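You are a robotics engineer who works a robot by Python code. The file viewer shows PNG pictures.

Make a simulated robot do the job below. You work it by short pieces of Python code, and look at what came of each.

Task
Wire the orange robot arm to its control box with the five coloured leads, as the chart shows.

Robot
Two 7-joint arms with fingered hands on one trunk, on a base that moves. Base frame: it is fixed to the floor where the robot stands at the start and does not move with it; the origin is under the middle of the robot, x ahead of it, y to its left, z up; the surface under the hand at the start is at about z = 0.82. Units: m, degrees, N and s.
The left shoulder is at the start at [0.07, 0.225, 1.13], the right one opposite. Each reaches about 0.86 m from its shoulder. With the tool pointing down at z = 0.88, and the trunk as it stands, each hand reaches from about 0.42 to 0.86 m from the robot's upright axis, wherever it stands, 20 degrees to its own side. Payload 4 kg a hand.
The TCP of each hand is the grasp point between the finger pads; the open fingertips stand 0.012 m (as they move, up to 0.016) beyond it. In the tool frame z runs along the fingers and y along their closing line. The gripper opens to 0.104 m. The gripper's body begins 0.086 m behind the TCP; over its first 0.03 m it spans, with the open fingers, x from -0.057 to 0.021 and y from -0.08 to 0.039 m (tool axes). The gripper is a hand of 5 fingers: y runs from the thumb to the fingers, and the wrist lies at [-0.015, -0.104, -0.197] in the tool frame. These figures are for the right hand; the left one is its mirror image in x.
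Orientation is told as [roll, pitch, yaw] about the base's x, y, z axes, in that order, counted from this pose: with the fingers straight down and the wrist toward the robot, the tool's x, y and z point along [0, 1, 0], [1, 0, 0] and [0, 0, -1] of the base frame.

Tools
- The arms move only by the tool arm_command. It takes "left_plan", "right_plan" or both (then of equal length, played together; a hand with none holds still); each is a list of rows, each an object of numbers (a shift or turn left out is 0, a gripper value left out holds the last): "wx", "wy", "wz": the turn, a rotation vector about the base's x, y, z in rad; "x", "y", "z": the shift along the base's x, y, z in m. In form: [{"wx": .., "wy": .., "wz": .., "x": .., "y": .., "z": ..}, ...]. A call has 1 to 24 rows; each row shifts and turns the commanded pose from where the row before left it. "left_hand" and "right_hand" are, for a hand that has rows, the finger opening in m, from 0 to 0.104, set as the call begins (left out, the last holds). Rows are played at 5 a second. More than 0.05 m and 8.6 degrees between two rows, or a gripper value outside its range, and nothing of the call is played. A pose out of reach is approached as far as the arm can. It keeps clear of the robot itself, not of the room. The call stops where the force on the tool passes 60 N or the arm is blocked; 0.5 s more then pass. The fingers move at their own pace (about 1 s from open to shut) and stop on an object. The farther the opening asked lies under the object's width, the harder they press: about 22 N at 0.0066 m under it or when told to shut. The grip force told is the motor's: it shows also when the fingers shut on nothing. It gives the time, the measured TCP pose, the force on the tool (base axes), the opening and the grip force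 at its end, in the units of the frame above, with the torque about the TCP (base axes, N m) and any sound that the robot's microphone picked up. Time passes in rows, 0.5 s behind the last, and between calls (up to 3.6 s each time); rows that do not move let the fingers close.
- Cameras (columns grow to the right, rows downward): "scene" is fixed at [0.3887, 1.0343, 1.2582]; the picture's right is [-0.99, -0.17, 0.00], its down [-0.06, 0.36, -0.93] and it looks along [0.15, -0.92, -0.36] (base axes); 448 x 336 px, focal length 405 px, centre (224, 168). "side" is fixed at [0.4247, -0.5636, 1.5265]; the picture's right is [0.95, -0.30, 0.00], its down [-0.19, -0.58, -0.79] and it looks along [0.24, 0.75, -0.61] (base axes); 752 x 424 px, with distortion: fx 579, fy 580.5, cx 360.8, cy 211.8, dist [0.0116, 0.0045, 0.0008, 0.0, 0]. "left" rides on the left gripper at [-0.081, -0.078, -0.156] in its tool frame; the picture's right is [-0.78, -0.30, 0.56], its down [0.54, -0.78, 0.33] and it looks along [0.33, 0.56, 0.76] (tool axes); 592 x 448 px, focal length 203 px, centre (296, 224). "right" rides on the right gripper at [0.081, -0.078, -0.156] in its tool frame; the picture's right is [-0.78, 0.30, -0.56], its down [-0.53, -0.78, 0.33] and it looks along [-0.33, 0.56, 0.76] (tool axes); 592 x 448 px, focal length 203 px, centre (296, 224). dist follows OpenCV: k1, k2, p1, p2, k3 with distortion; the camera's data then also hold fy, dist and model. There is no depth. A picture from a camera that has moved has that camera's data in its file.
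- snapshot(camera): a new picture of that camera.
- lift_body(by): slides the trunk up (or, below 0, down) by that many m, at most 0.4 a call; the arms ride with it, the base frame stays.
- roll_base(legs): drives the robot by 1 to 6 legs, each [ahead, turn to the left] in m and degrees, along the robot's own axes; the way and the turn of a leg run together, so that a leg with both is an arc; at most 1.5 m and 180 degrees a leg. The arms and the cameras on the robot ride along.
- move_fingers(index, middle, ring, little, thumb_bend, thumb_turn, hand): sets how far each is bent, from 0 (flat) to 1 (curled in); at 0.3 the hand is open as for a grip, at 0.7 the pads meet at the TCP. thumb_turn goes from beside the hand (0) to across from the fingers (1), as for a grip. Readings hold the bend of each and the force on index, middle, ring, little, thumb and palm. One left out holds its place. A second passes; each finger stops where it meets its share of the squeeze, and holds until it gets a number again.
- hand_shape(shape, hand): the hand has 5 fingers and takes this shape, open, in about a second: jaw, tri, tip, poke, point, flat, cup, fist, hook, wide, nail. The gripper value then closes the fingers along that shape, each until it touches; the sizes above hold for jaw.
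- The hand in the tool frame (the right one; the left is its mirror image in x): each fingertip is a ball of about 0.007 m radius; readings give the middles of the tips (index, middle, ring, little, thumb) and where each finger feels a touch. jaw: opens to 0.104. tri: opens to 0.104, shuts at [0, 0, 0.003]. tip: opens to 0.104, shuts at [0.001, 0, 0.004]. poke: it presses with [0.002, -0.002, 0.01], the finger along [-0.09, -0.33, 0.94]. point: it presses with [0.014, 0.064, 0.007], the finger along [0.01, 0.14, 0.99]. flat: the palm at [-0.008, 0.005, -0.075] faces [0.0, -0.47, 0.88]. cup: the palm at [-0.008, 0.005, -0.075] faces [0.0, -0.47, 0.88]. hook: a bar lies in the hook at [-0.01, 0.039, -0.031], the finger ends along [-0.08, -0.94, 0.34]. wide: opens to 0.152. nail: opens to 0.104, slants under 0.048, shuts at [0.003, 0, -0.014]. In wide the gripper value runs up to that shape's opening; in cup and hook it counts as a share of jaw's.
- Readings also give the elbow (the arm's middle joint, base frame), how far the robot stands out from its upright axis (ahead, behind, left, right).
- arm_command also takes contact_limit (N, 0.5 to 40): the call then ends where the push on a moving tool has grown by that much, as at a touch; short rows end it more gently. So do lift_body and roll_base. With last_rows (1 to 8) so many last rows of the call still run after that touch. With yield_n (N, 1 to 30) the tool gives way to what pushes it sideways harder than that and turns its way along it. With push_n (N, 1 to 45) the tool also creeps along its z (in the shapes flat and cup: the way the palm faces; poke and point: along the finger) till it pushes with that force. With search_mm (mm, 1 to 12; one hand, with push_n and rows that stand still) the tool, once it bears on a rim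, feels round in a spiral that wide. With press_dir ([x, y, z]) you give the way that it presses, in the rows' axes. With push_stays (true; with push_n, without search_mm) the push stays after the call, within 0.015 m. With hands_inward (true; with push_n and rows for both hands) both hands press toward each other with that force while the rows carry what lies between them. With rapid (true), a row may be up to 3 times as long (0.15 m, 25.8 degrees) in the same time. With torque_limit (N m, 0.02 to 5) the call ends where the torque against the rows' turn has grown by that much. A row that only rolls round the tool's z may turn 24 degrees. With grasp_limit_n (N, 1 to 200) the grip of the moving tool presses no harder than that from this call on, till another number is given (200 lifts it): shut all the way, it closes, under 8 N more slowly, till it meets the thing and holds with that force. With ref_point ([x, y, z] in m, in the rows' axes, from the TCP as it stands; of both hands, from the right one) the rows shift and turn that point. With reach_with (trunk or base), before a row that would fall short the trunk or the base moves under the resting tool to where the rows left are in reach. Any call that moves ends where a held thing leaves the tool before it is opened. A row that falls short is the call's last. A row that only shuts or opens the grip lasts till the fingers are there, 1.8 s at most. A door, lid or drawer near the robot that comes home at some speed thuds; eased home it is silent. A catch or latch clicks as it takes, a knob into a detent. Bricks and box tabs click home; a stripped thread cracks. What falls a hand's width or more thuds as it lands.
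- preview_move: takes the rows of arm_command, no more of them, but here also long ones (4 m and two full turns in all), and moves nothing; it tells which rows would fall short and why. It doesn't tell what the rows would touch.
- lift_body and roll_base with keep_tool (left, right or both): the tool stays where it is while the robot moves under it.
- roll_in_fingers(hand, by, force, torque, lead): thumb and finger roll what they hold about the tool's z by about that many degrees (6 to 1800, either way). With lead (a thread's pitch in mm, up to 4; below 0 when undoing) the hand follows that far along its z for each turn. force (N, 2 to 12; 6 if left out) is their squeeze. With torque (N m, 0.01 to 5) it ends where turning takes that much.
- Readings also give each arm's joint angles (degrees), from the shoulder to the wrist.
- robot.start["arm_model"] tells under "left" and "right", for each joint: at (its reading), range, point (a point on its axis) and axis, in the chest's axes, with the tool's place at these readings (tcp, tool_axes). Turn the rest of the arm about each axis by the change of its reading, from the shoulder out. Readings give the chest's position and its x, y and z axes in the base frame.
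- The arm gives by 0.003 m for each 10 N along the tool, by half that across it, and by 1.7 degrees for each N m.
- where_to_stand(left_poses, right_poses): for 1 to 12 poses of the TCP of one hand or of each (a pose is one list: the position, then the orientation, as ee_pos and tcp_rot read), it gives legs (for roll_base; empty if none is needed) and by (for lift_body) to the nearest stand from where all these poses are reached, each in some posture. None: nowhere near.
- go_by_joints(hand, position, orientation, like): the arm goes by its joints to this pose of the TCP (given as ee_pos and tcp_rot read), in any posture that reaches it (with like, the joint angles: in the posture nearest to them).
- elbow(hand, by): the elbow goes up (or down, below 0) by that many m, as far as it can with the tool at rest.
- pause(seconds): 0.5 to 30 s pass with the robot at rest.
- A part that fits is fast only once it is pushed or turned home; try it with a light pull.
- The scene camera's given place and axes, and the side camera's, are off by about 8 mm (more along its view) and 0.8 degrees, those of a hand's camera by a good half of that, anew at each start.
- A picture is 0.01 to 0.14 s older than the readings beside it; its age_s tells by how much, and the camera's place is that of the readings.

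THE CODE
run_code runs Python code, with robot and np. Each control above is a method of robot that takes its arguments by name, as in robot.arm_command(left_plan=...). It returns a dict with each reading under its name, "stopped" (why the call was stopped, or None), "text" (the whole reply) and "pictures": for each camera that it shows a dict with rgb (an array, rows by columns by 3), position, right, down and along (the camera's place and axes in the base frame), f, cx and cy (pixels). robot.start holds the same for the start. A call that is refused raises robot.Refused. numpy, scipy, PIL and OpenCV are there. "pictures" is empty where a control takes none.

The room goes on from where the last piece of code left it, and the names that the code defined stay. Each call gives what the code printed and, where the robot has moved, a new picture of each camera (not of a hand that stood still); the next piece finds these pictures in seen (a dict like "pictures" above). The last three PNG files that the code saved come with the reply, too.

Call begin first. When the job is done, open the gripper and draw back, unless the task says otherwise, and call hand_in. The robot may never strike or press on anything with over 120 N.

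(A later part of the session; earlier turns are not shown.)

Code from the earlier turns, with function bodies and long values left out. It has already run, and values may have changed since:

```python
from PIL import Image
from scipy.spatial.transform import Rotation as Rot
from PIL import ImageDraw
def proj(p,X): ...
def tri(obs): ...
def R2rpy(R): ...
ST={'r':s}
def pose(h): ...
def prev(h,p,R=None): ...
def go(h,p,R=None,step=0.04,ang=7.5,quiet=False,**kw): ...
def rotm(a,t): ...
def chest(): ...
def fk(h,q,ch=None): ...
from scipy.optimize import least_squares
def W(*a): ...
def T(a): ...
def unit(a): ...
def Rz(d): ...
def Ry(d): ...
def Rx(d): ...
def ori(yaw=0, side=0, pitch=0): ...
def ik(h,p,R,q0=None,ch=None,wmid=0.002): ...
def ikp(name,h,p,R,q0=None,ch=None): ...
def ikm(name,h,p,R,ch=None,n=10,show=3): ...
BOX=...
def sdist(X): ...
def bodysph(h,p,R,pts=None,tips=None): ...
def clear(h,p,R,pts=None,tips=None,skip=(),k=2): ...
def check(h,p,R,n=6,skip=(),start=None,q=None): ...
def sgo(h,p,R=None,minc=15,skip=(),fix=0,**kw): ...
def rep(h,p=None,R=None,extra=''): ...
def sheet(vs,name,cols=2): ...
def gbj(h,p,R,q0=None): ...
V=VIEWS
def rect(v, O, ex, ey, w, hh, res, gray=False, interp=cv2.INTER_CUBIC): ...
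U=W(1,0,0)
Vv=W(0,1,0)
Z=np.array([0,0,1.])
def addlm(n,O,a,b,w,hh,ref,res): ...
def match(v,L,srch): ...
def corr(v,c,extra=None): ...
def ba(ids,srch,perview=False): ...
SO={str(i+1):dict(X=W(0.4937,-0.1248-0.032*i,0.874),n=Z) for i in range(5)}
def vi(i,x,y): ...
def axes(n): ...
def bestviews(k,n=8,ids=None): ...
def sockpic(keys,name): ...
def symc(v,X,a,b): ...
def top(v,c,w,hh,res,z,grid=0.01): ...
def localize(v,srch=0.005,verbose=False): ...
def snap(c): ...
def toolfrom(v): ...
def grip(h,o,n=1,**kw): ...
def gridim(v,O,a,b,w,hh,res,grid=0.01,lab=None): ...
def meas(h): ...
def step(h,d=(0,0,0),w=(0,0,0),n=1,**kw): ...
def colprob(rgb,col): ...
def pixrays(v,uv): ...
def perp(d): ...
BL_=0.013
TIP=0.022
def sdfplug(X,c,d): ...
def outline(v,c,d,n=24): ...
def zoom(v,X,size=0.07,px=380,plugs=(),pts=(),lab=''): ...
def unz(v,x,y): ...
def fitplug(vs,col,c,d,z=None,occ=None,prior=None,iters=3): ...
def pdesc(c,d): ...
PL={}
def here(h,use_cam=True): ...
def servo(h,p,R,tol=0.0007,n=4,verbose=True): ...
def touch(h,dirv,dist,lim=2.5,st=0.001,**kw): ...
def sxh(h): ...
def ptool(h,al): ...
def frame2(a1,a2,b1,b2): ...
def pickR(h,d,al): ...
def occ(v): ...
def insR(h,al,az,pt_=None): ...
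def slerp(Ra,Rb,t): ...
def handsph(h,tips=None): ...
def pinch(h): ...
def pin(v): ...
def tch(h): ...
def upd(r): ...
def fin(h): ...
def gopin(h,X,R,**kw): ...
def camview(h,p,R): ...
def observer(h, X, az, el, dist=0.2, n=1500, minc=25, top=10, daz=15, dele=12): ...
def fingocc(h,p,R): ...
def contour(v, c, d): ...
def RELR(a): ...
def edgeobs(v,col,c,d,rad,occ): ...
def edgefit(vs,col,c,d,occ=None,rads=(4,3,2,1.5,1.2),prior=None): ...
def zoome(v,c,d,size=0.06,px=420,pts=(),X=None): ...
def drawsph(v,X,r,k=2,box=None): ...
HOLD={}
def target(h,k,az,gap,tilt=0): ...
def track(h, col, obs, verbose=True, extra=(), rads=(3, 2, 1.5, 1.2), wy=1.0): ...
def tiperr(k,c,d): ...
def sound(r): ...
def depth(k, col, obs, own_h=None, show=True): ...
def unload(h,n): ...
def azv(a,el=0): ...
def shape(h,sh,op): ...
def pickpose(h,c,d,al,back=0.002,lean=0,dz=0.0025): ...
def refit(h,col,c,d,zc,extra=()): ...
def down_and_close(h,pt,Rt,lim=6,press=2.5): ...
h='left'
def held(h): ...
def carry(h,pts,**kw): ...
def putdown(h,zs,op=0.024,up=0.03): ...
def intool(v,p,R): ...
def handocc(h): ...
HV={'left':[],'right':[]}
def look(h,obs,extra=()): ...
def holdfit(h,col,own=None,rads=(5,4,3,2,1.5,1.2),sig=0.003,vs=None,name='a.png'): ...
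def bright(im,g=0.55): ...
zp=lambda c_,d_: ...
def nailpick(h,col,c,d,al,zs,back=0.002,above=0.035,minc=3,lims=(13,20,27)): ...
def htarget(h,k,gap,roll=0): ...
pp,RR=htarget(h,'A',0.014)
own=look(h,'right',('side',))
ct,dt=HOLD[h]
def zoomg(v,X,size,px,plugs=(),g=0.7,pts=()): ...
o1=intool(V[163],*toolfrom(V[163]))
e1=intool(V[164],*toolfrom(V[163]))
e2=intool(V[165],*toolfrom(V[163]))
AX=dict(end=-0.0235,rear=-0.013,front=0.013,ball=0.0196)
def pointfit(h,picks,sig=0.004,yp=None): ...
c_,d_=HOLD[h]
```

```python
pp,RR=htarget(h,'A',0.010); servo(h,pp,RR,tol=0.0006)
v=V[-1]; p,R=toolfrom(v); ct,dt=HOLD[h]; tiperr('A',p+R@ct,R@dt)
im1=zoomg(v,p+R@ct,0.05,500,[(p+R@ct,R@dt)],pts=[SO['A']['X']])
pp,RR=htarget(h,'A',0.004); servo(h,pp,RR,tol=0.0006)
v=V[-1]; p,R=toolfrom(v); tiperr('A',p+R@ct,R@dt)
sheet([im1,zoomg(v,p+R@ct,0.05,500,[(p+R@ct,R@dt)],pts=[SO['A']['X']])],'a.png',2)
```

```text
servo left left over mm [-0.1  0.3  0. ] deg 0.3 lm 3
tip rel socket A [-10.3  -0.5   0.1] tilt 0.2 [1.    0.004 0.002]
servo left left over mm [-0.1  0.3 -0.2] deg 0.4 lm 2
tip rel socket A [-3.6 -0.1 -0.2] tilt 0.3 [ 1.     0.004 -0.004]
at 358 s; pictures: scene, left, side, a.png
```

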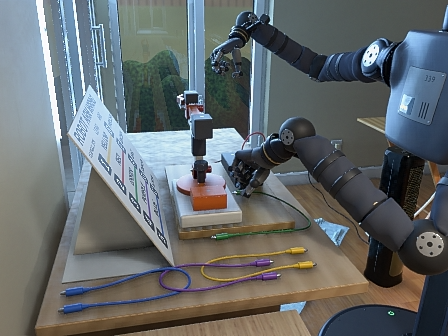

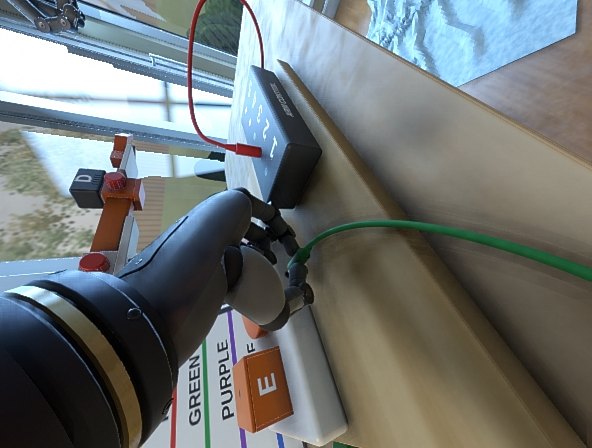

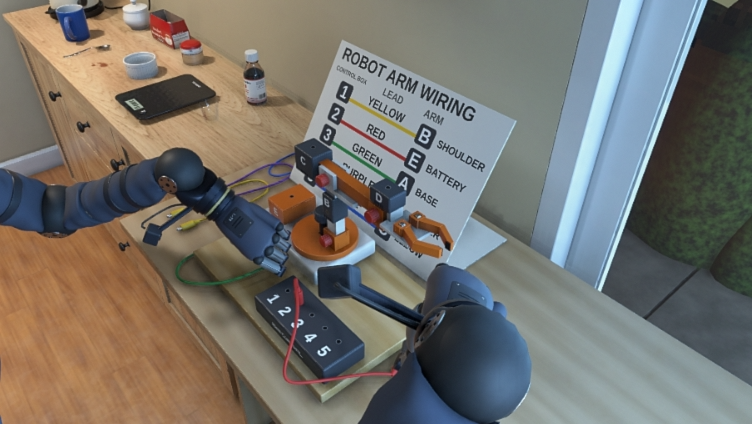

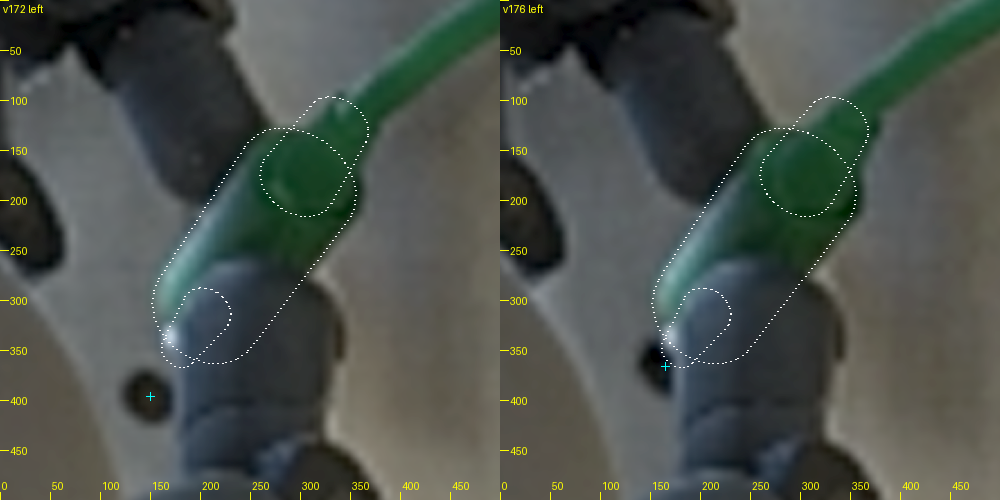

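```python
def heard(r): return [l for l in r['text'].split('\n') if l.startswith('heard')]
def insert(h,k,fmax=24):
    n=SO[k]['n']; ct,dt=HOLD[h]
    def state():
        p,R=here(h); tip=p+R@(ct+dt*TIP)-SO[k]['X']; F=np.array(ST['r'][h+'_wrist_force']); return -tip@n,tip-n*(tip@n),F
    dep,lat,F=state(); snapd=False
    r=step(h,-n*(0.0035-dep)-lat*0.7,n=10,contact_limit=4)
    for i in range(12):
        dep,lat,F=state(); hd=heard(r); ff=ST['r'][h+'_finger forces']
        print('depth %.1f lat %s Fn %.1f Flat %s grip %s ff %s'%(dep*1000,(T(lat)*1000).round(1),F@n,T(F-n*(F@n)).round(1),ST['r'][h+'_grip_force'],ff),hd)
        if any('snap' in x for x in hd): snapd=True
        if snapd and F@n>9: break
        if snapd and dep>0.012: break
        if not held(h): print('lost'); break
        if F@n>fmax or (F@n>6.5 and dep<0.002) or (dep>0.011 and not snapd): print('blocked'); break
        r=step(h,-n*(0.002 if F@n>2.5 else 0.0015),n=3)
    fin(h); return snapd
ok=insert(h,'A'); print(ok)
v=V[-1]; cs=SO['A']['X']-U*BL_
sheet([zoomg(v,cs,0.05,500,[(cs,U)])],'a.png',1)
```

```text
depth 2.2 lat [0.  0.4 0.2] Fn 1.4 Flat [-0.   0.  -0.6] grip 9.9 ff [9.2, 0.1, 0.1, 0.0, 8.7, 0.1] []
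depth 4.7 lat [-0.   1.3  0.6] Fn 0.2 Flat [0.  2.7 0.6] grip 14.6 ff [10.5, 0.0, 0.1, 0.0, 13.0, 0.0] []
depth 4.9 lat [0.  0.8 1.1] Fn 4.5 Flat [-0.   0.7 -0.2] grip 22.6 ff [17.0, 0.0, 0.1, 0.1, 18.8, 0.1] []
depth 6.1 lat [-0.   0.1  1. ] Fn 5.9 Flat [ 0.   1.6 -0.9] grip 22.2 ff [17.7, 0.0, 0.1, 0.1, 19.2, 0.1] []
STOPPED: stopped in row 3 (left hand): the held thing left the tool; the commanded pose is now the measured one
depth 10.4 lat [-0.  -0.5  4. ] Fn 2.4 Flat [0.  0.4 2.2] grip 22.3 ff [0.1, 0.0, 0.0, 0.0, 0.1, 0.1] []
lost
t 364.1 left open 0.0 grip 22.3 ff [0.1, 0.0, 0.0, 0.0, 0.1, 0.1] tips [[-5.0, 3.4, -15.0], [-4.3, -7.8, -15.6]] F [-2.4  0.4  2.2] touch None
False
at 364 s; pictures: scene, left, side, a.png
```

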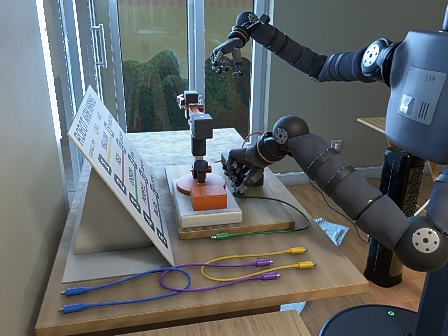

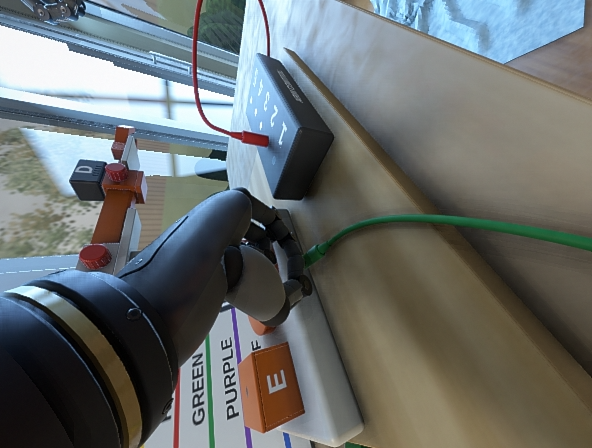

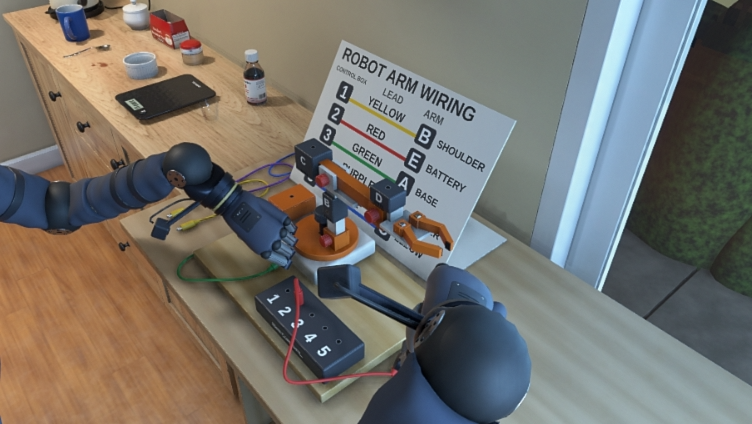

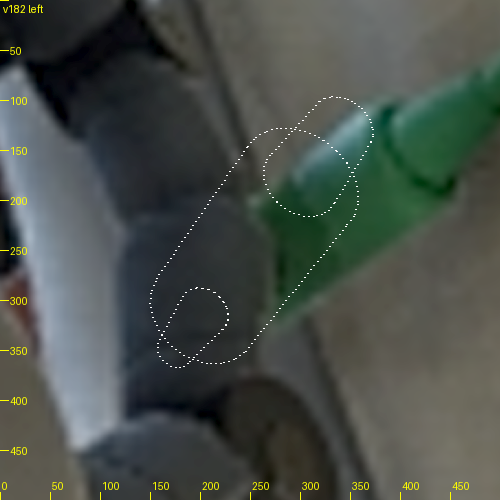

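```python
step(h,W(-0.003,0,0.008),n=3); grip(h,0.023,2,grasp_limit_n=6); fin(h)
step(h,W(-0.012,0.005,0.02),n=4)
a=snap(h); b=snap('side'); e=snap('right')
X=SO['A']['X']-U*0.015
sheet([zoomg(x,X,0.08,440,pts=[SO['A']['X']]) for x in(a,b,e)],'a.png',3)
```

```text
t 366.4 left open 0.0226 grip 0.0 ff [0.0, 0.1, 0.1, 0.0, 0.0, 0.1] tips [[-2.2, 18.5, -13.0], [-2.5, -18.9, -15.0]] F [-0.3 -0.7 -0.4] touch None
at 368 s; pictures: scene, left, side, a.png
```

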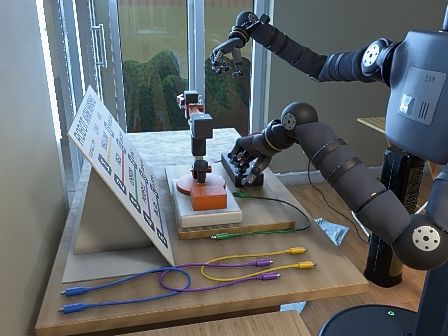

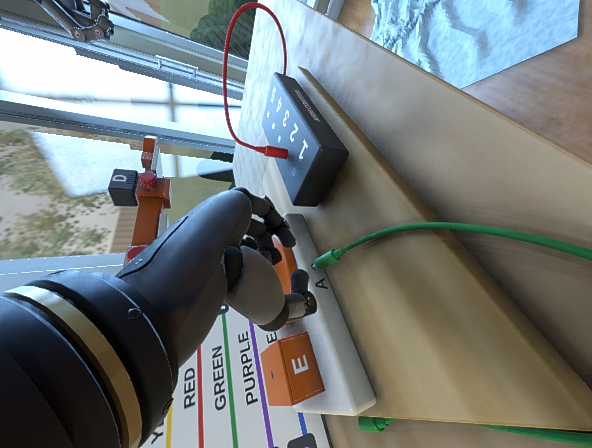

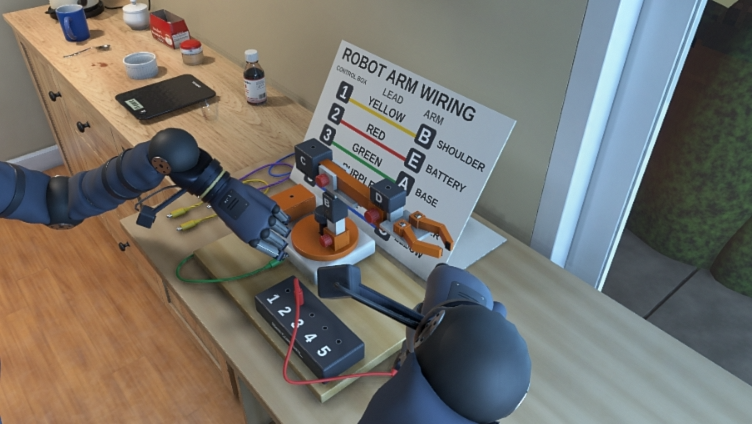

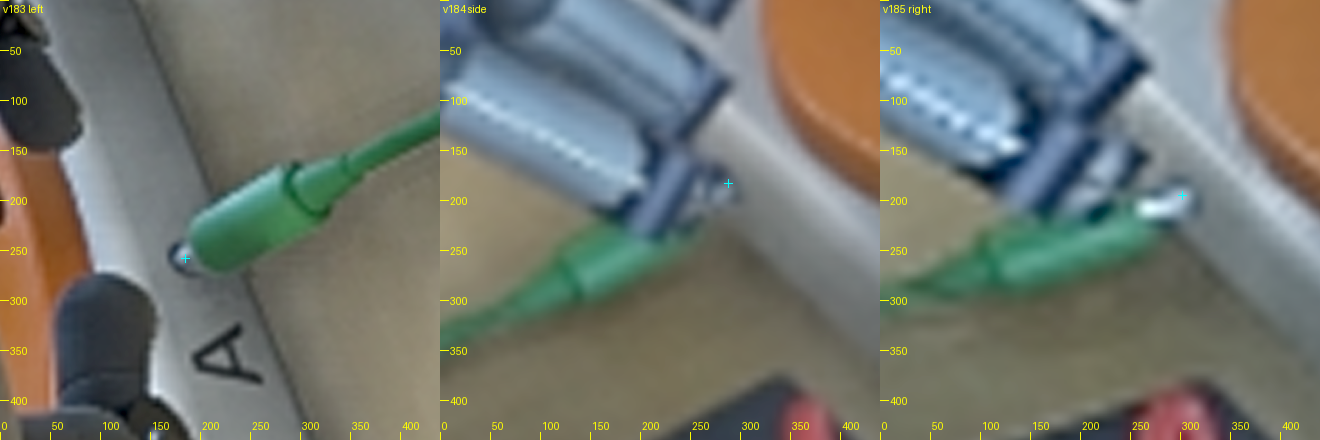

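```python
d0=unit(W(1,-0.03,0.28)); c0=SO['A']['X']+U*0.001-d0*TIP
oc=fingocc(h,*toolfrom(a))
c,d,info=edgefit([a,b,e],'green',c0,d0,oc,rads=(3,2,1.2),prior=lambda cc,dd:(cc+dd*TIP-SO['A']['X']-U*0.001)/0.001*0.35); print(pdesc(c,d),info); tiperr('A',c,d)
sheet([zoome(x,c,d,0.06,400) for x in(a,b,e)],'a.png',3)
for al in(-55,-65):
    Rt=frame2(ptool(h,al),np.array([0,0,1.]),d,-Z); nt=Rt@np.cross(np.array([0,1.,0]),ptool(h,al)); nt*=-np.sign(nt[2])
    pt=c-d*0.003-nt*0.002-Rt@pinch(h); print(al,clear(h,pt,Rt,k=5),T(pt+Rt@pinch(h)))
```

```text
c [ 0.5298 -0.0356  0.8517] d [ 0.973 -0.17   0.154] az -9.9 el 8.8 n [60, 37, 41] med 0.19 tipsd 0.34mm angsd 0.7 bias [-0.07 -0.48 -0.58]
tip rel socket A [ 1.5 -0.6 -0.4] tilt 13.2 [ 0.973 -0.17   0.154]
-55 [(6, 'board', 'tip_index'), (12, 'base', 'thumb'), (13, 'cbox', 'index'), (19, 'turn', 'c_little'), (25, 'table', 'tip_index')] [ 0.5266 -0.0351  0.8533]
-65 [(6, 'board', 'tip_index'), (10, 'turn', 'c_little'), (11, 'base', 'thumb'), (13, 'cbox', 'index'), (25, 'table', 'tip_index')] [ 0.5266 -0.0351  0.8533]
at 368 s; pictures: a.png
```

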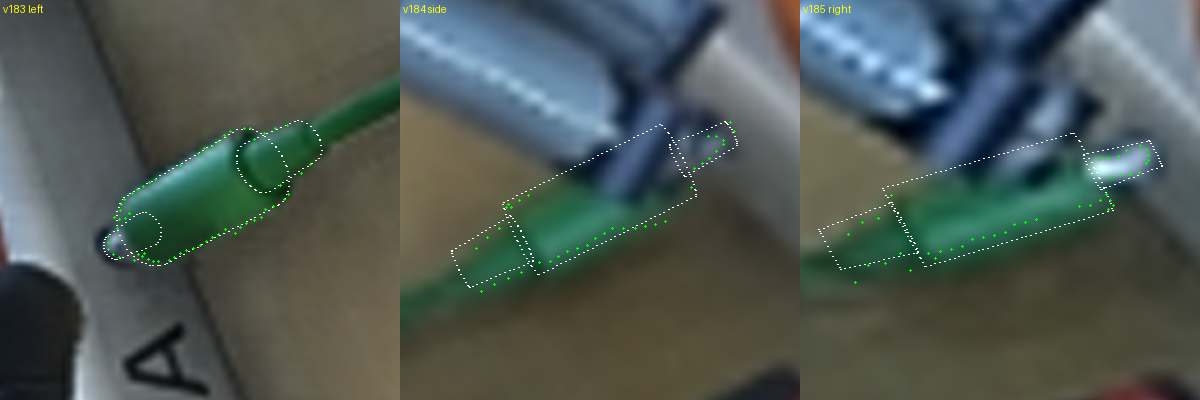

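```python
al=-58
Rt=frame2(ptool(h,al),np.array([0,0,1.]),d,-Z); nt=Rt@np.cross(np.array([0,1.,0]),ptool(h,al)); nt*=-np.sign(nt[2])
pt=c-d*0.002-nt*0.0015-Rt@pinch(h)+Rt[:,1]*0.001
sgo(h,pt+Z*0.016,Rt,minc=3,step=0.008,ang=3); servo(h,pt+Z*0.005,Rt,n=2); servo(h,pt,Rt,tol=0.0006)
a=V[-1]
grip(h,0.0,3,grasp_limit_n=5); fin(h)
b=snap(h); p,R=toolfrom(b); HOLD[h]=(R.T@(c-p),R.T@d)
step(h,(0,0,0),n=3,grasp_limit_n=10); fin(h)
e=snap(h); own=intool(e,*toolfrom(e)); ct,dt=HOLD[h]
sheet([zoomg(a,c,0.05,450,[(c,d)]),zoomg(b,c,0.05,450,[(c,d)]),zoomg(own,ct,0.05,450,[(ct,dt)])],'a.png',3); print((ct*1000).round(1),dt)
```

```text
left T [ 0.5391 -0.039   0.858 ] err [ 0.5 -0.1 -1.4] 0.3deg F [-0.5  0.   0.6] open 0.0227 grip 0.1 q [ 38  19 -47 107  46 -64 -56] [(11, 'base', 'tip_thumb'), (14, 'cbox', 'index'), np.float64(1.0)]
servo left left over mm [0.2 0.3 0.1] deg 0.3 lm 2
servo left left over mm [0.4 0.2 0.3] deg 0.3 lm 1
t 372.6 left open 0.006 grip 5.1 ff [4.9, 0.1, 0.0, 0.0, 4.8, 0.0] tips [[-3.0, 9.2, -13.5], [-3.1, -13.1, -15.1]] F [0.5 0.2 0.3] touch [[-2.9, 3.1, -12.9], None, None, None, [-3.1, -6.8, -14.9]]
t 373.3 left open 0.0039 grip 10.1 ff [9.8, 0.0, 0.0, 0.0, 8.8, 0.1] tips [[-2.9, 8.5, -12.6], [-1.7, -13.3, -14.9]] F [-0.6 -1.8 -2. ] touch [[-1.5, 3.0, -11.9], None, None, None, [-3.6, -6.9, -13.8]]
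[ -1.4  -2.  -11.4] [ 0.8483 -0.0045  0.5295]
at 373 s; pictures: scene, left, side, a.png
```

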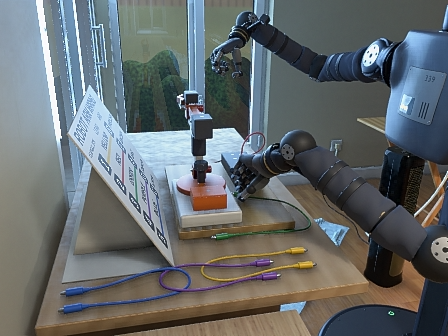

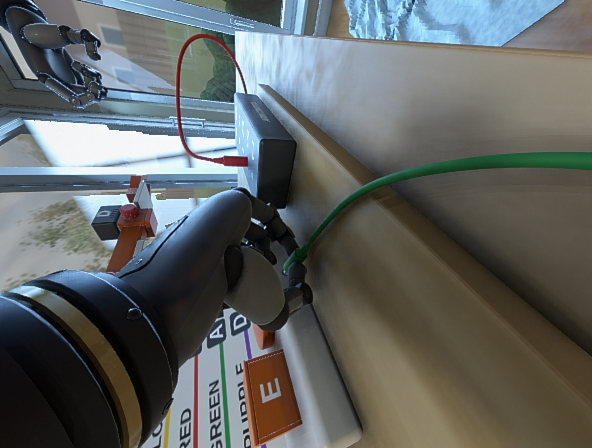

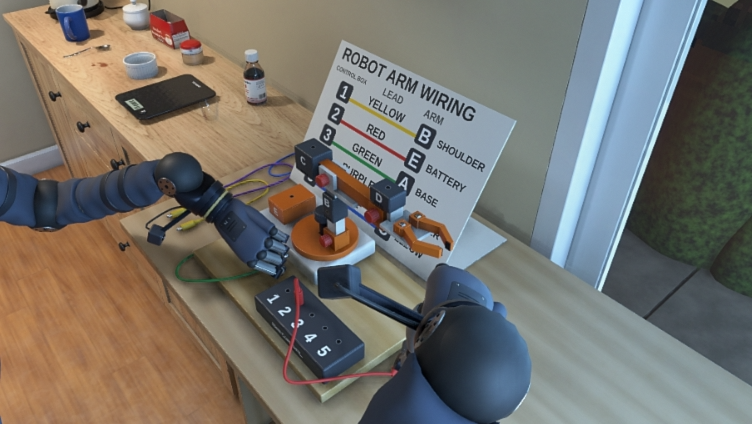

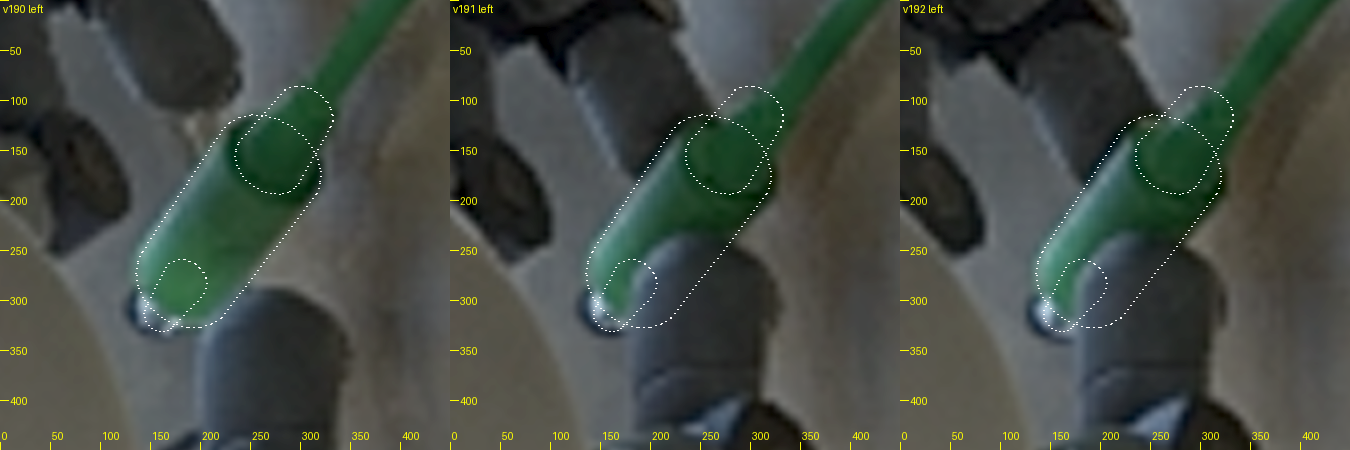

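```python
def nout(h):
    ct,dt=HOLD[h]; n=np.array([0,0,1.]); return unit(n-dt*(dt@n))
def insert(h,k,fmax=24,lim=13,bias=0.0005,first=True):
    n=SO[k]['n']; ct,dt=HOLD[h]
    def state():
        p,R=here(h); tip=p+R@(ct+dt*TIP)-SO[k]['X']; F=np.array(ST['r'][h+'_wrist_force']); return -tip@n,tip-n*(tip@n),F,R@nout(h)
    dep,lat,F,no=state(); snapd=False; r={'text':''}
    if first: r=step(h,-n*(0.003-dep)-lat*0.7,n=10,contact_limit=4,grasp_limit_n=lim)
    ims=[]
    for i in range(14):
        dep,lat,F,no=state(); hd=heard(r); ff=ST['r'][h+'_finger forces']; v=V[-1]; w=intool(v,*toolfrom(v)); ims.append(bright(zoom(w,ct,0.05,200,[(ct,dt)]),0.7))
        Fl=F-n*(F@n)
        print('depth %.1f lat %s Fn %.1f Flat %s grip %s'%(dep*1000,(T(lat)*1000).round(1),F@n,T(Fl).round(1),ST['r'][h+'_grip_force']),tch(h) and [tch(h)[0],tch(h)[4]],hd)
        if any('snap' in x for x in hd): snapd=True
        if snapd and (F@n>8 or dep>0.012): break
        if not held(h): print('lost'); break
        if F@n>fmax or (F@n>6.5 and dep<0.002) or (dep>0.0115 and not snapd): print('blocked'); break
        cor=(no*bias-lat)*0.5+np.clip(Fl,-4,4)*0.00008
        r=step(h,-n*(0.002 if F@n>2.5 else 0.0015)+cor,n=3,grasp_limit_n=lim)
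    fin(h); sheet(ims,'b.png',6); return snapd
HOLD[h]=(ct+np.array([-0.0003,-0.0004,0.0005]),dt)
pp,RR=htarget(h,'A',-0.0015); sgo(h,pp,RR,step=0.002,ang=2,minc=0,skip=('tip',)); fin(h)
servo(h,pp,RR,tol=0.0006); v=V[-1]; ct,dt=HOLD[h]
sheet([zoomg(intool(v,*toolfrom(v)),ct,0.05,450,[(ct,dt)])],'a.png',1)
```

```text
left T [ 0.5355 -0.04    0.8469] err [-0.9  1.2 -0.2] 0.4deg F [-1.  -1.  -1.7] open 0.0033 grip 10.2 q [ 39  15 -47 105  40 -72 -43] [(8, 'board', 'index'), (13, 'base', 'thumb'), np.float64(0.17)]
t 375.2 left open 0.0033 grip 10.2 ff [10.1, 0.0, 0.1, 0.1, 9.4, 0.0] tips [[-3.2, 7.1, -11.9], [-1.7, -13.3, -14.9]] F [-1.  -1.  -1.7] touch [[-0.8, 3.5, -11.4], None, None, None, [-2.3, -7.4, -12.6]]
servo left left over mm [-0.   0.3 -0.2] deg 0.3 lm 3
at 376 s; pictures: scene, left, side, a.png
```

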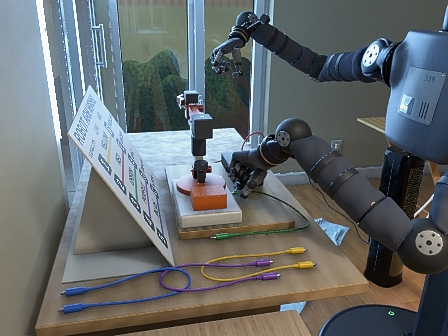

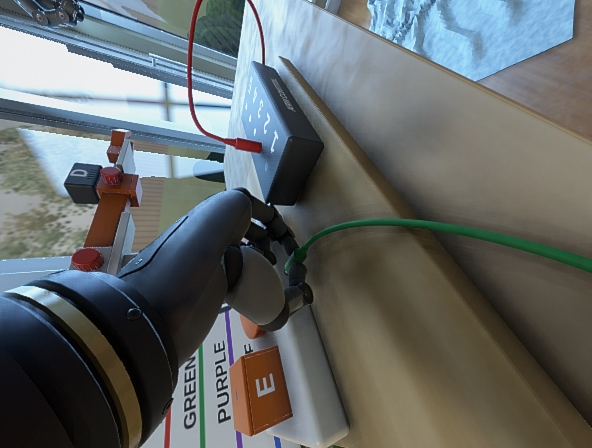

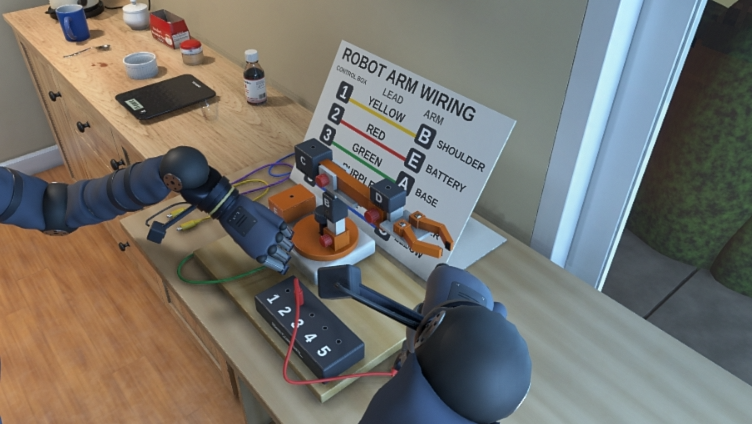

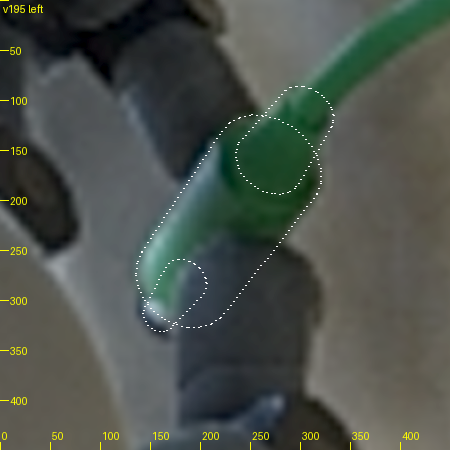

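```python
HOLD[h]=(ct+np.array([0.0,-0.0004,0.0003]),dt)
ok=insert(h,'A',first=False); print(ok)
v=V[-1]; cs=SO['A']['X']-U*BL_
sheet([zoomg(v,cs,0.05,500,[(cs,U)])],'a.png',1)
```

```text
depth 1.7 lat [0.  0.1 0. ] Fn 1.6 Flat [-0.  -0.5 -0.9] grip 9.9 [[-1.3, 3.6, -11.2], [-1.8, -8.2, -13.7]] []
depth 2.9 lat [ 0.   1.9 -0.2] Fn 1.8 Flat [0.  2.9 0.5] grip 12.8 [[-7.9, 3.4, -14.2], [-4.0, -7.5, -14.5]] []
depth 4.5 lat [-0.  -1.1 -1.2] Fn 2.0 Flat [-0.  -1.  -1.6] grip 13.1 [[-1.8, 2.5, -12.2], [-4.5, -8.2, -14.6]] []
depth 5.5 lat [ 0.  -0.7 -0.7] Fn 4.2 Flat [-0.  -1.2 -3. ] grip 12.4 [[-2.6, 3.1, -11.5], [-4.2, -8.1, -15.2]] []
depth 6.9 lat [-0.  -1.2 -0.2] Fn 4.6 Flat [ 0.  -1.3 -2.4] grip 12.4 [[-2.9, 2.5, -10.8], [-3.5, -7.9, -15.0]] []
depth 7.6 lat [-0.  -1.2 -0.7] Fn 6.4 Flat [ 0.  -1.8 -2.7] grip 13.0 [[-3.6, 2.9, -10.7], [-3.7, -8.5, -14.8]] []
depth 8.3 lat [ 0.  -1.  -0.6] Fn 9.5 Flat [-0.  -1.7 -0.9] grip 13.2 [[-3.2, 2.5, -12.3], [-2.9, -8.1, -15.1]] []
depth 10.1 lat [ 0.  -0.5 -1.1] Fn 11.4 Flat [-0.  -1.5 -1.5] grip 12.9 [[-3.2, 3.8, -12.5], [-3.9, -6.1, -14.5]] []
depth 12.5 lat [ 0.   0.2 -1.1] Fn 8.1 Flat [ 0.  -2.7 -2.2] grip 12.6 [[-2.8, 3.3, -11.8], [-4.0, -7.4, -15.1]] ['heard: snap']
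t 382.8 left open 0.0051 grip 12.6 ff [15.0, 0.0, 0.1, 0.1, 12.2, 0.0] tips [[-5.5, 7.4, -14.3], [-3.9, -12.8, -16.2]] F [-8.1 -2.7 -2.2] touch [[-2.8, 3.3, -11.8], None, None, None, [-4.0, -7.4, -15.1]]
True
at 383 s; pictures: scene, left, side, b.png, a.png
```

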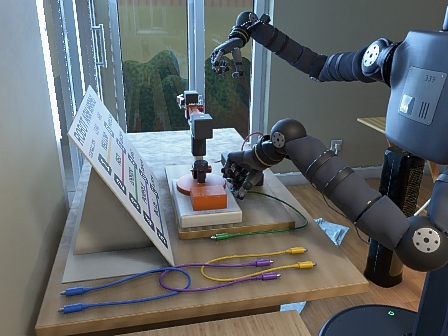

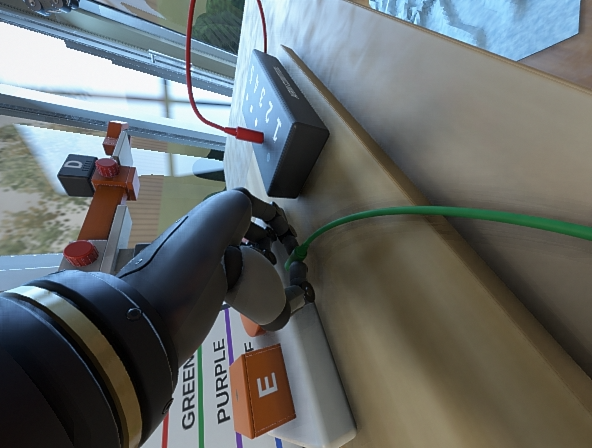

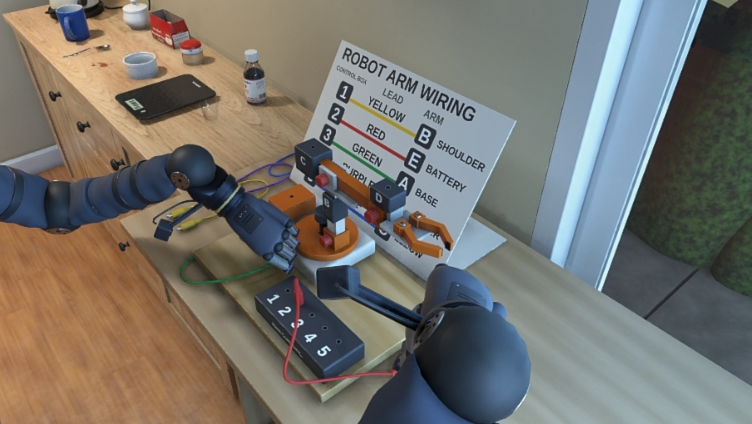

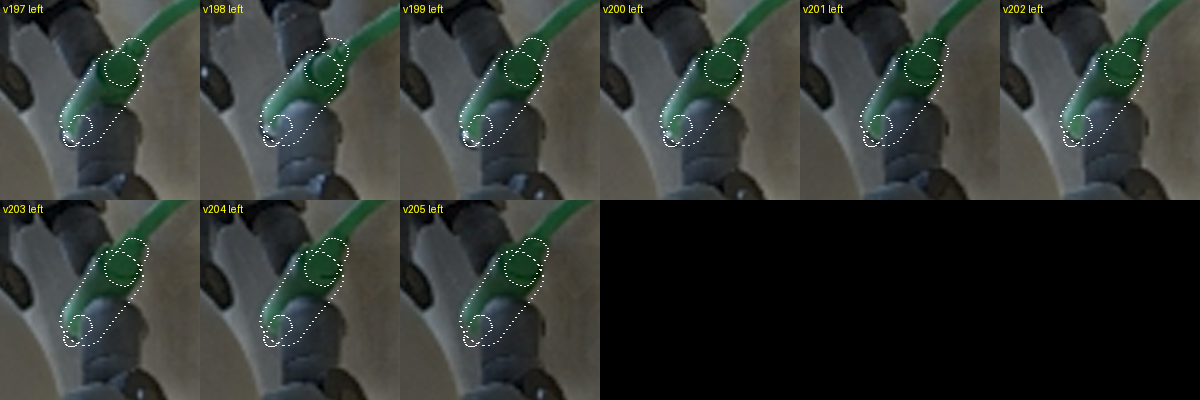

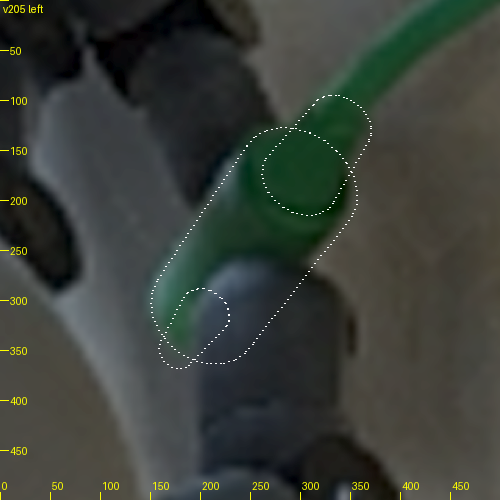

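```python
unload(h,-U); grip(h,0.023,2); fin(h)
step(h,W(-0.008,0.002,0.02),n=4); fin(h)
p,R=pose(h); sgo(h,p+W(-0.02,0.03,0.05),R,minc=5)
a=snap(h); b=snap('side'); e=snap('right')
sheet([zoomg(x,cs,0.06,420,[(cs,U)]) for x in(a,b,e)],'a.png',3)
sgo(h,W(0.54,0.22,0.99),ori(-25,-10,0))
a=snap(h)
sheet([top(a,(0.56,0.11),0.38,0.42,0.0005,0.826,0.02)],'b.png',1)
```

```text
t 385.8 left open 0.0042 grip 12.8 ff [11.9, 0.0, 0.0, 0.0, 11.2, 0.0] tips [[-8.3, 6.5, -12.8], [-4.0, -12.7, -15.2]] F [-1.6 -0.2 -0.6] touch [[-6.7, 3.0, -14.5], None, None, None, [-3.8, -7.7, -14.5]]
t 387.3 left open 0.0228 grip 0.0 ff [0.0, 0.0, 0.0, 0.0, 0.0, 0.0] tips [[-1.9, 19.6, -12.8], [-3.0, -20.5, -15.7]] F [0.9 0.5 0.2] touch None
t 388.5 left open 0.0228 grip 0.1 ff [0.0, 0.0, 0.0, 0.1, 0.1, 0.1] tips [[-1.9, 19.6, -12.8], [-3.0, -20.5, -15.7]] F [0.3 0.5 0.3] touch None
left T [ 0.5206 -0.0066  0.9169] err [ 0.3  0.7 -0.9] 0.1deg F [-0.6 -0.4 -0.1] open 0.0228 grip 0.1 q [ 43  18 -41 114  46 -81 -40] [(22, 'base', 'tip_index'), (22, 'col', 'c_little'), np.float64(0.17)]
left T [0.5392 0.2193 0.9899] err [-0.8 -0.7 -0.1] 0.4deg F [ 0.5  0.1 -0.3] open 0.0228 grip 0.1 q [  46   36  -14  109   62 -100   14] [(47, 'col', 'c_little'), (48, 'Cbox', 'c_little'), np.float64(0.17)]
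at 392 s; pictures: scene, left, side, a.png, b.png
```

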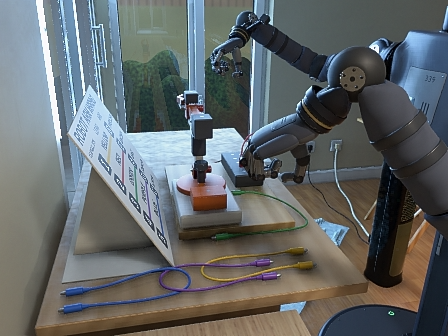

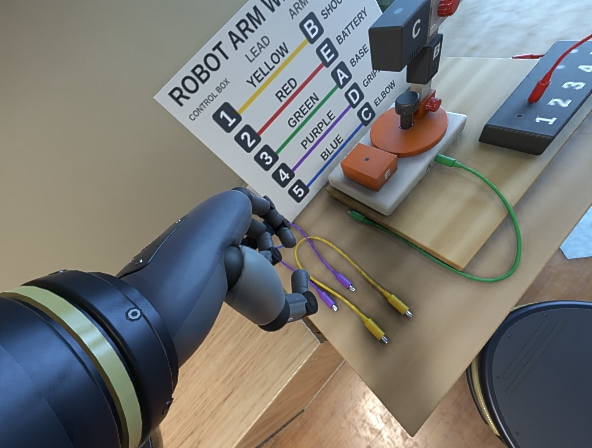

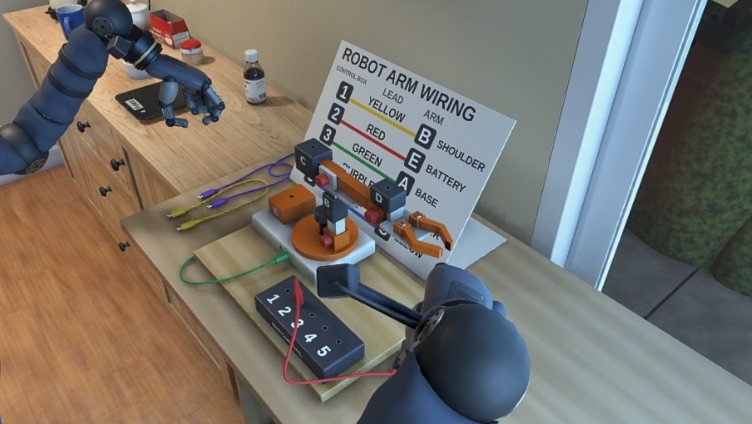

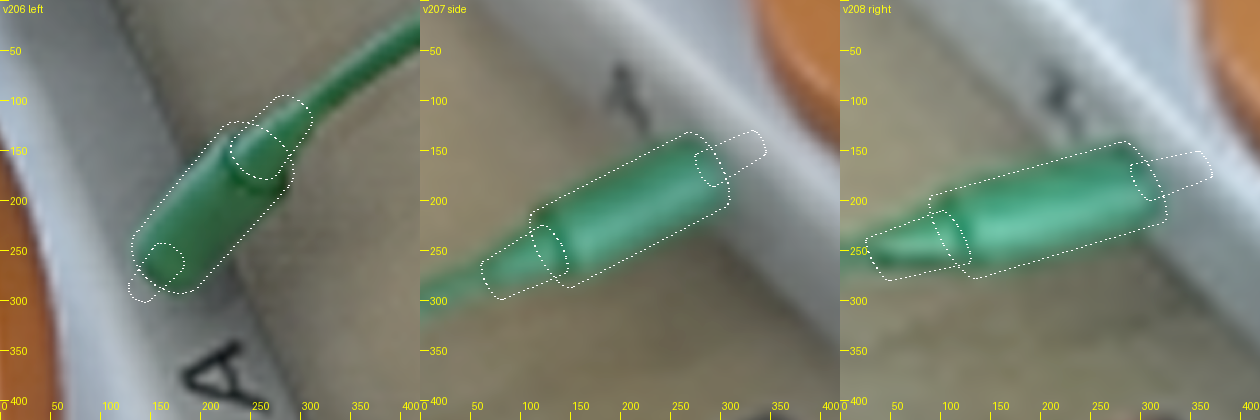

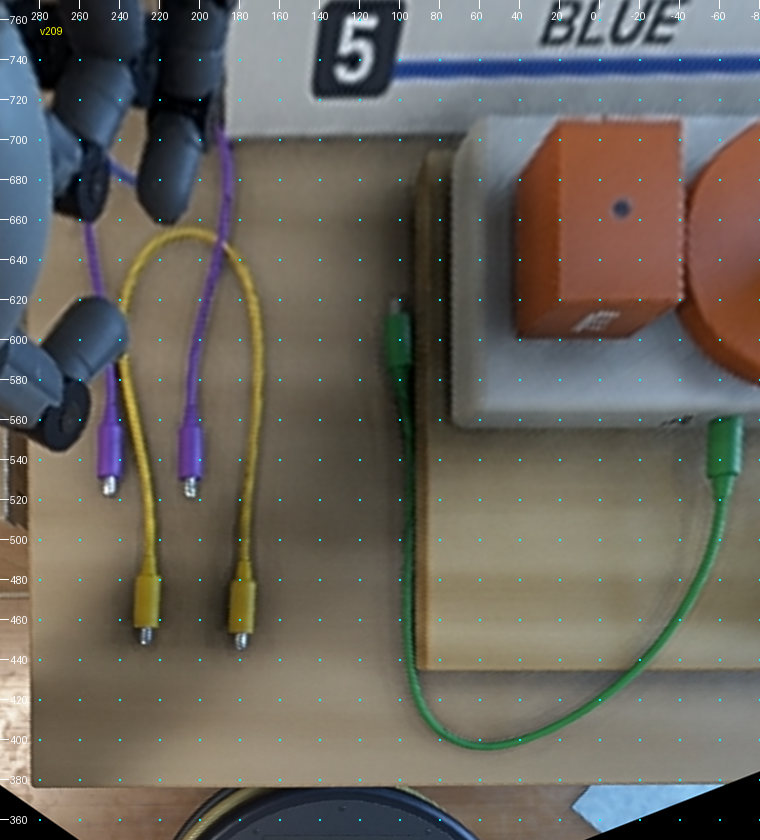

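```python
# finer boxes for the model's upper parts
for n,o in dict(knobU=[(V[8],(257,171)),(V[10],(290,224)),(V[23],(307,162))],knobL=[(V[8],(221,244)),(V[10],(247,269)),(V[23],(329,232))],black=[(V[8],(213,210)),(V[10],(239,240)),(V[20],(399,167))]).items():
    X,e=tri(o); print(n,T(X),e)
def front(v,u,c,w,hh,res):
    im=Image.fromarray(rect(v,W(u,c[0],c[1]),-Vv,-Z,w,hh,res)); d=ImageDraw.Draw(im); g=0.02
    for z in np.arange(np.ceil((c[1]-hh/2)/g),(c[1]+hh/2)/g)*g:
        y=(c[1]+hh/2-z)/res; d.text((2,y-5),'%.0f'%(z*1000),fill=(255,255,0))
        for vv in np.arange(np.ceil((c[0]-w/2)/g),(c[0]+w/2)/g)*g:
            x=(c[0]+w/2-vv)/res; d.ellipse([x-1,y-1,x+1,y+1],fill=(0,255,255)); d.text((x-9,2),'%.0f'%(vv*1000),fill=(255,255,0))
    return im
sheet([front(V[8],0.597,(-0.08,0.97),0.26,0.22,0.0004),front(V[23],0.597,(-0.08,0.97),0.26,0.22,0.0004)],'a.png',2)
```

```text
knobU [ 0.5933 -0.0901  1.0189] [0.9, 0.8, 1.4]
knobL [ 0.5921 -0.0916  0.8999] [1.8, 0.4, 1.3]
black [ 0.6089 -0.0543  0.9308] [1.5, 0.5, 1.2]
at 392 s; pictures: a.png
```

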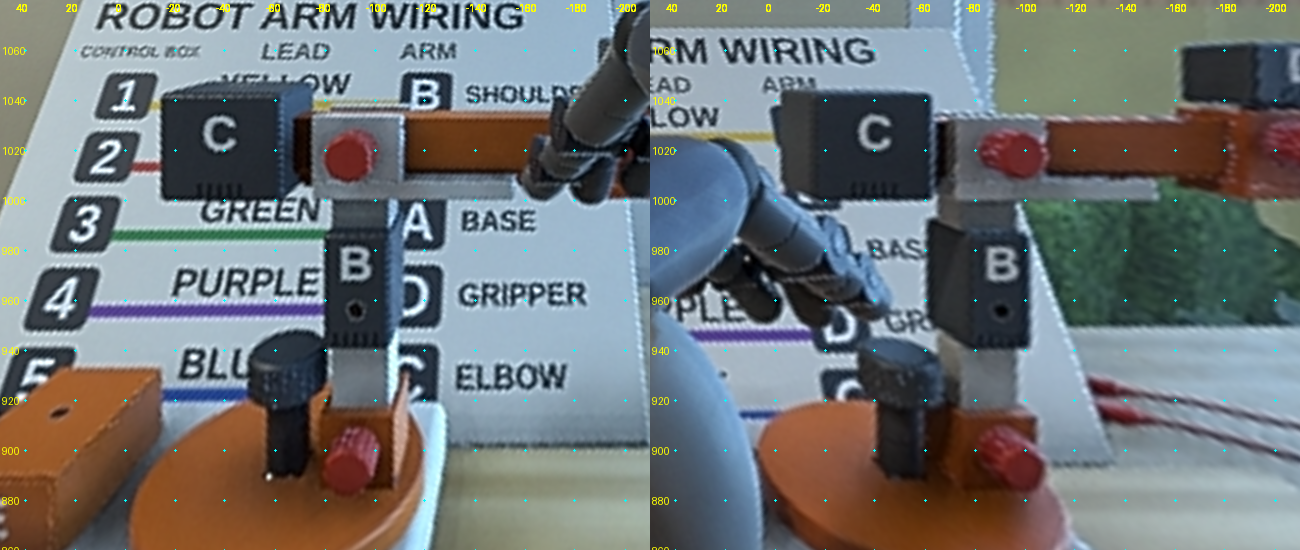

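```python
BOX.update(col=[0.598,0.634,-0.106,-0.078,0.8,1.0],knobU=[0.585,0.61,-0.102,-0.08,1.008,1.03],knobL=[0.585,0.61,-0.102,-0.081,0.889,0.911],black=[0.599,0.631,-0.071,-0.039,0.88,0.934],
  Cbox=[0.594,0.636,-0.065,-0.013,1.0,1.044],arm=[0.596,0.634,-0.2,-0.06,1.0,1.037],turn=[0.56,0.67,-0.11,0.0,0.8,0.884],gplug=[0.51,0.55,-0.046,-0.032,0.8,0.862])
h='left'
for al in(70,78):
  for roll in(50,65,80,95):
    HOLD[h]=(pinch(h)+np.array([0,-0.002,0.004])+ptool(h,al)*0.002,ptool(h,al))
    ct,dt=HOLD[h]; zd=W(0,-np.sin(np.radians(roll)),-np.cos(np.radians(roll)))
    Rr=frame2(dt,np.array([0,0,1.]),U,zd); pp=SO['B']['X']+U*0.009-Rr@(ct+dt*TIP)
    q,e,mg,pts=ik(h,pp,Rr,q0=[45,30,-40,110,60,-60,120]); print(al,roll,clear(h,pp,Rr,pts,skip=('tip',),k=3),round(mg),e.round(1),q.round(),'wrist',T(pts[5]).round(2),'elbow',T(pts[3]).round(2))
```

```text
70 50 [(1, 'knobU', 'thumb'), (9, 'black', 'index'), (10, 'arm', 'thumb')] 2 0.0 [ 70.   5. -60.  84.  54. -98. 170.] wrist [ 0.5  -0.03  1.14] elbow [0.38 0.23 1.02]
70 65 [(1, 'knobU', 'thumb'), (9, 'arm', 'thumb'), (9, 'black', 'index')] 7 0.0 [ 57.   5. -46.  90.  48. -93. 165.] wrist [0.5  0.02 1.12] elbow [0.35 0.24 0.96]
70 80 [(2, 'knobL', 'index'), (3, 'knobU', 'thumb'), (8, 'col', 'index')] 12 0.0 [ 46.   5. -36.  94.  49. -85. 160.] wrist [0.5  0.06 1.08] elbow [0.32 0.24 0.91]
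70 95 [(-2, 'knobL', 'index'), (6, 'knobU', 'thumb'), (8, 'col', 'index')] 18 0.0 [ 39.   5. -31.  95.  56. -73. 154.] wrist [0.5  0.09 1.04] elbow [0.29 0.24 0.88]
78 50 [(-3, 'knobU', 'thumb'), (8, 'Cbox', 'thumb'), (8, 'arm', 'thumb')] 7 0.0 [ 79.   8. -70.  79.  71. -90. 165.] wrist [ 0.53 -0.02  1.15] elbow [0.4  0.25 1.07]
78 65 [(-3, 'knobU', 'thumb'), (7, 'arm', 'thumb'), (8, 'Cbox', 'thumb')] 14 0.0 [ 60.   7. -47.  85.  58. -92. 158.] wrist [0.53 0.03 1.12] elbow [0.36 0.25 0.98]
78 80 [(1, 'knobU', 'thumb'), (2, 'knobL', 'index'), (6, 'Cbox', 'thumb')] 17 0.0 [ 54.  11. -44.  89.  64. -79. 155.] wrist [0.53 0.07 1.09] elbow [0.34 0.27 0.95]
78 95 [(-4, 'knobL', 'index'), (6, 'Cbox', 'thumb'), (6, 'knobU', 'thumb')] 23 0.0 [ 47.  14. -41.  89.  73. -66. 149.] wrist [0.53 0.1  1.04] elbow [0.32 0.29 0.92]
at 392 s; pictures: none, as the robot has not moved
```

```python
zp=lambda c_,d_:np.r_[(c_[2]-0.826)/0.0003,d_[2]/0.03]
c,d,info=edgefit([V[209]],'yellow',*PL['Y2'],prior=zp,rads=(3,2,1.2)); print(pdesc(c,d),info)
grip(h,0.021,1,grasp_limit_n=6)
pt,Rt=pickpose(h,c,d,71,0.004); print(clear(h,pt,Rt,skip=('tip',),k=3),check(h,pt+Z*0.04,Rt))
nailpick(h,'yellow',c,d,71,0.82,back=0.004,above=0.04,lims=(10,14))
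```

```text
c [0.4694 0.2264 0.826 ] d [-0.999  0.04   0.   ] az 177.7 el 0.0 n [64] med 0.11 tipsd 0.26mm angsd 0.6 bias [-0.05]
[(5, 'table', 'index'), (20, 'counter', 'thumb'), (80, 'board', 'index')] ([(41, 'table', 'tip_index'), (45, 'counter', 'thumb'), np.float64(1.0)], 30, np.float64(0.0), array([ 68.,  51., -73.,  84., 117., -85., -57.]))
left T [0.4728 0.2273 0.8509] err [ 1.8  1.6 -2.9] 0.1deg F [-0.1  0.4 -0.1] open 0.0219 grip 0.0 q [  47   40  -36   83   97 -103  -52] [(45, 'counter', 'thumb'), (45, 'table', 'index'), np.float64(1.0)]
left T [0.4689 0.225  0.8316] err [-2.  -0.6  1.8] 0.1deg F [-0.5 -0.8  0.1] open 0.0219 grip 0.1 q [  45   40  -36   83   96 -102  -54] [(21, 'table', 'index'), (27, 'counter', 'thumb'), np.float64(1.0)]
refit c [0.4706 0.2272 0.826 ] d [-1.    0.03  0.  ] az 178.3 el 0.0 moved [ 1.2  0.8 -0. ] n [32, 32] med 0.23 tipsd 0.27mm angsd 0.9 bias [-0.37 -0.36] lm 7
servo left left over mm [-0.9 -0.1 -0. ] deg 0.3 lm 6
STOPPED: stopped in row 13 (left hand): the force on the tool changed by as much as was asked; the commanded pose now lies on the row's line, as far along as t
t 399.9 left open 0.0211 grip 0.0 ff [0.0, 0.0, 0.1, 0.0, 0.9, 0.0] tips [[-3.1, 18.0, -13.9], [-1.7, -17.8, -14.6]] F [-0.   0.2  0.1] touch [None, None, None, None, [1.8, -21.0, -6.8]]
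pinch z over target mm [-0. -0. -0.]
t 401.9 left open 0.0064 grip 6.1 ff [5.6, 0.1, 0.0, 0.1, 5.8, 0.1] tips [[-4.3, 8.7, -14.4], [-3.1, -13.3, -16.3]] F [ 1.3 -0.3  3.4] touch [[-2.3, 4.7, -11.2], None, None, None, [-2.2, -7.2, -12.8]]
t 402.9 left open 0.0054 grip 6.2 ff [4.8, 0.0, 0.0, 0.0, 4.3, 0.1] tips [[-4.3, 9.3, -13.8], [-1.3, -13.0, -15.6]] F [-0.2 -0.2  0.6] touch [[-3.4, 4.2, -12.5], None, None, None, [-2.2, -7.1, -12.1]]
t 404.7 left open 0.0037 grip 6.2 ff [6.8, 0.0, 0.1, 0.0, 6.3, 0.1] tips [[-4.7, 7.8, -13.1], [-2.9, -11.9, -14.8]] F [-0.4  0.3  0.6] touch [[-3.1, 3.8, -12.6], None, None, None, [-1.8, -7.6, -12.8]]
hold [ -5.9  -0.2 -11.5] [-0.945 -0.     0.326]
at 405 s; pictures: scene, left, side, a.png
```

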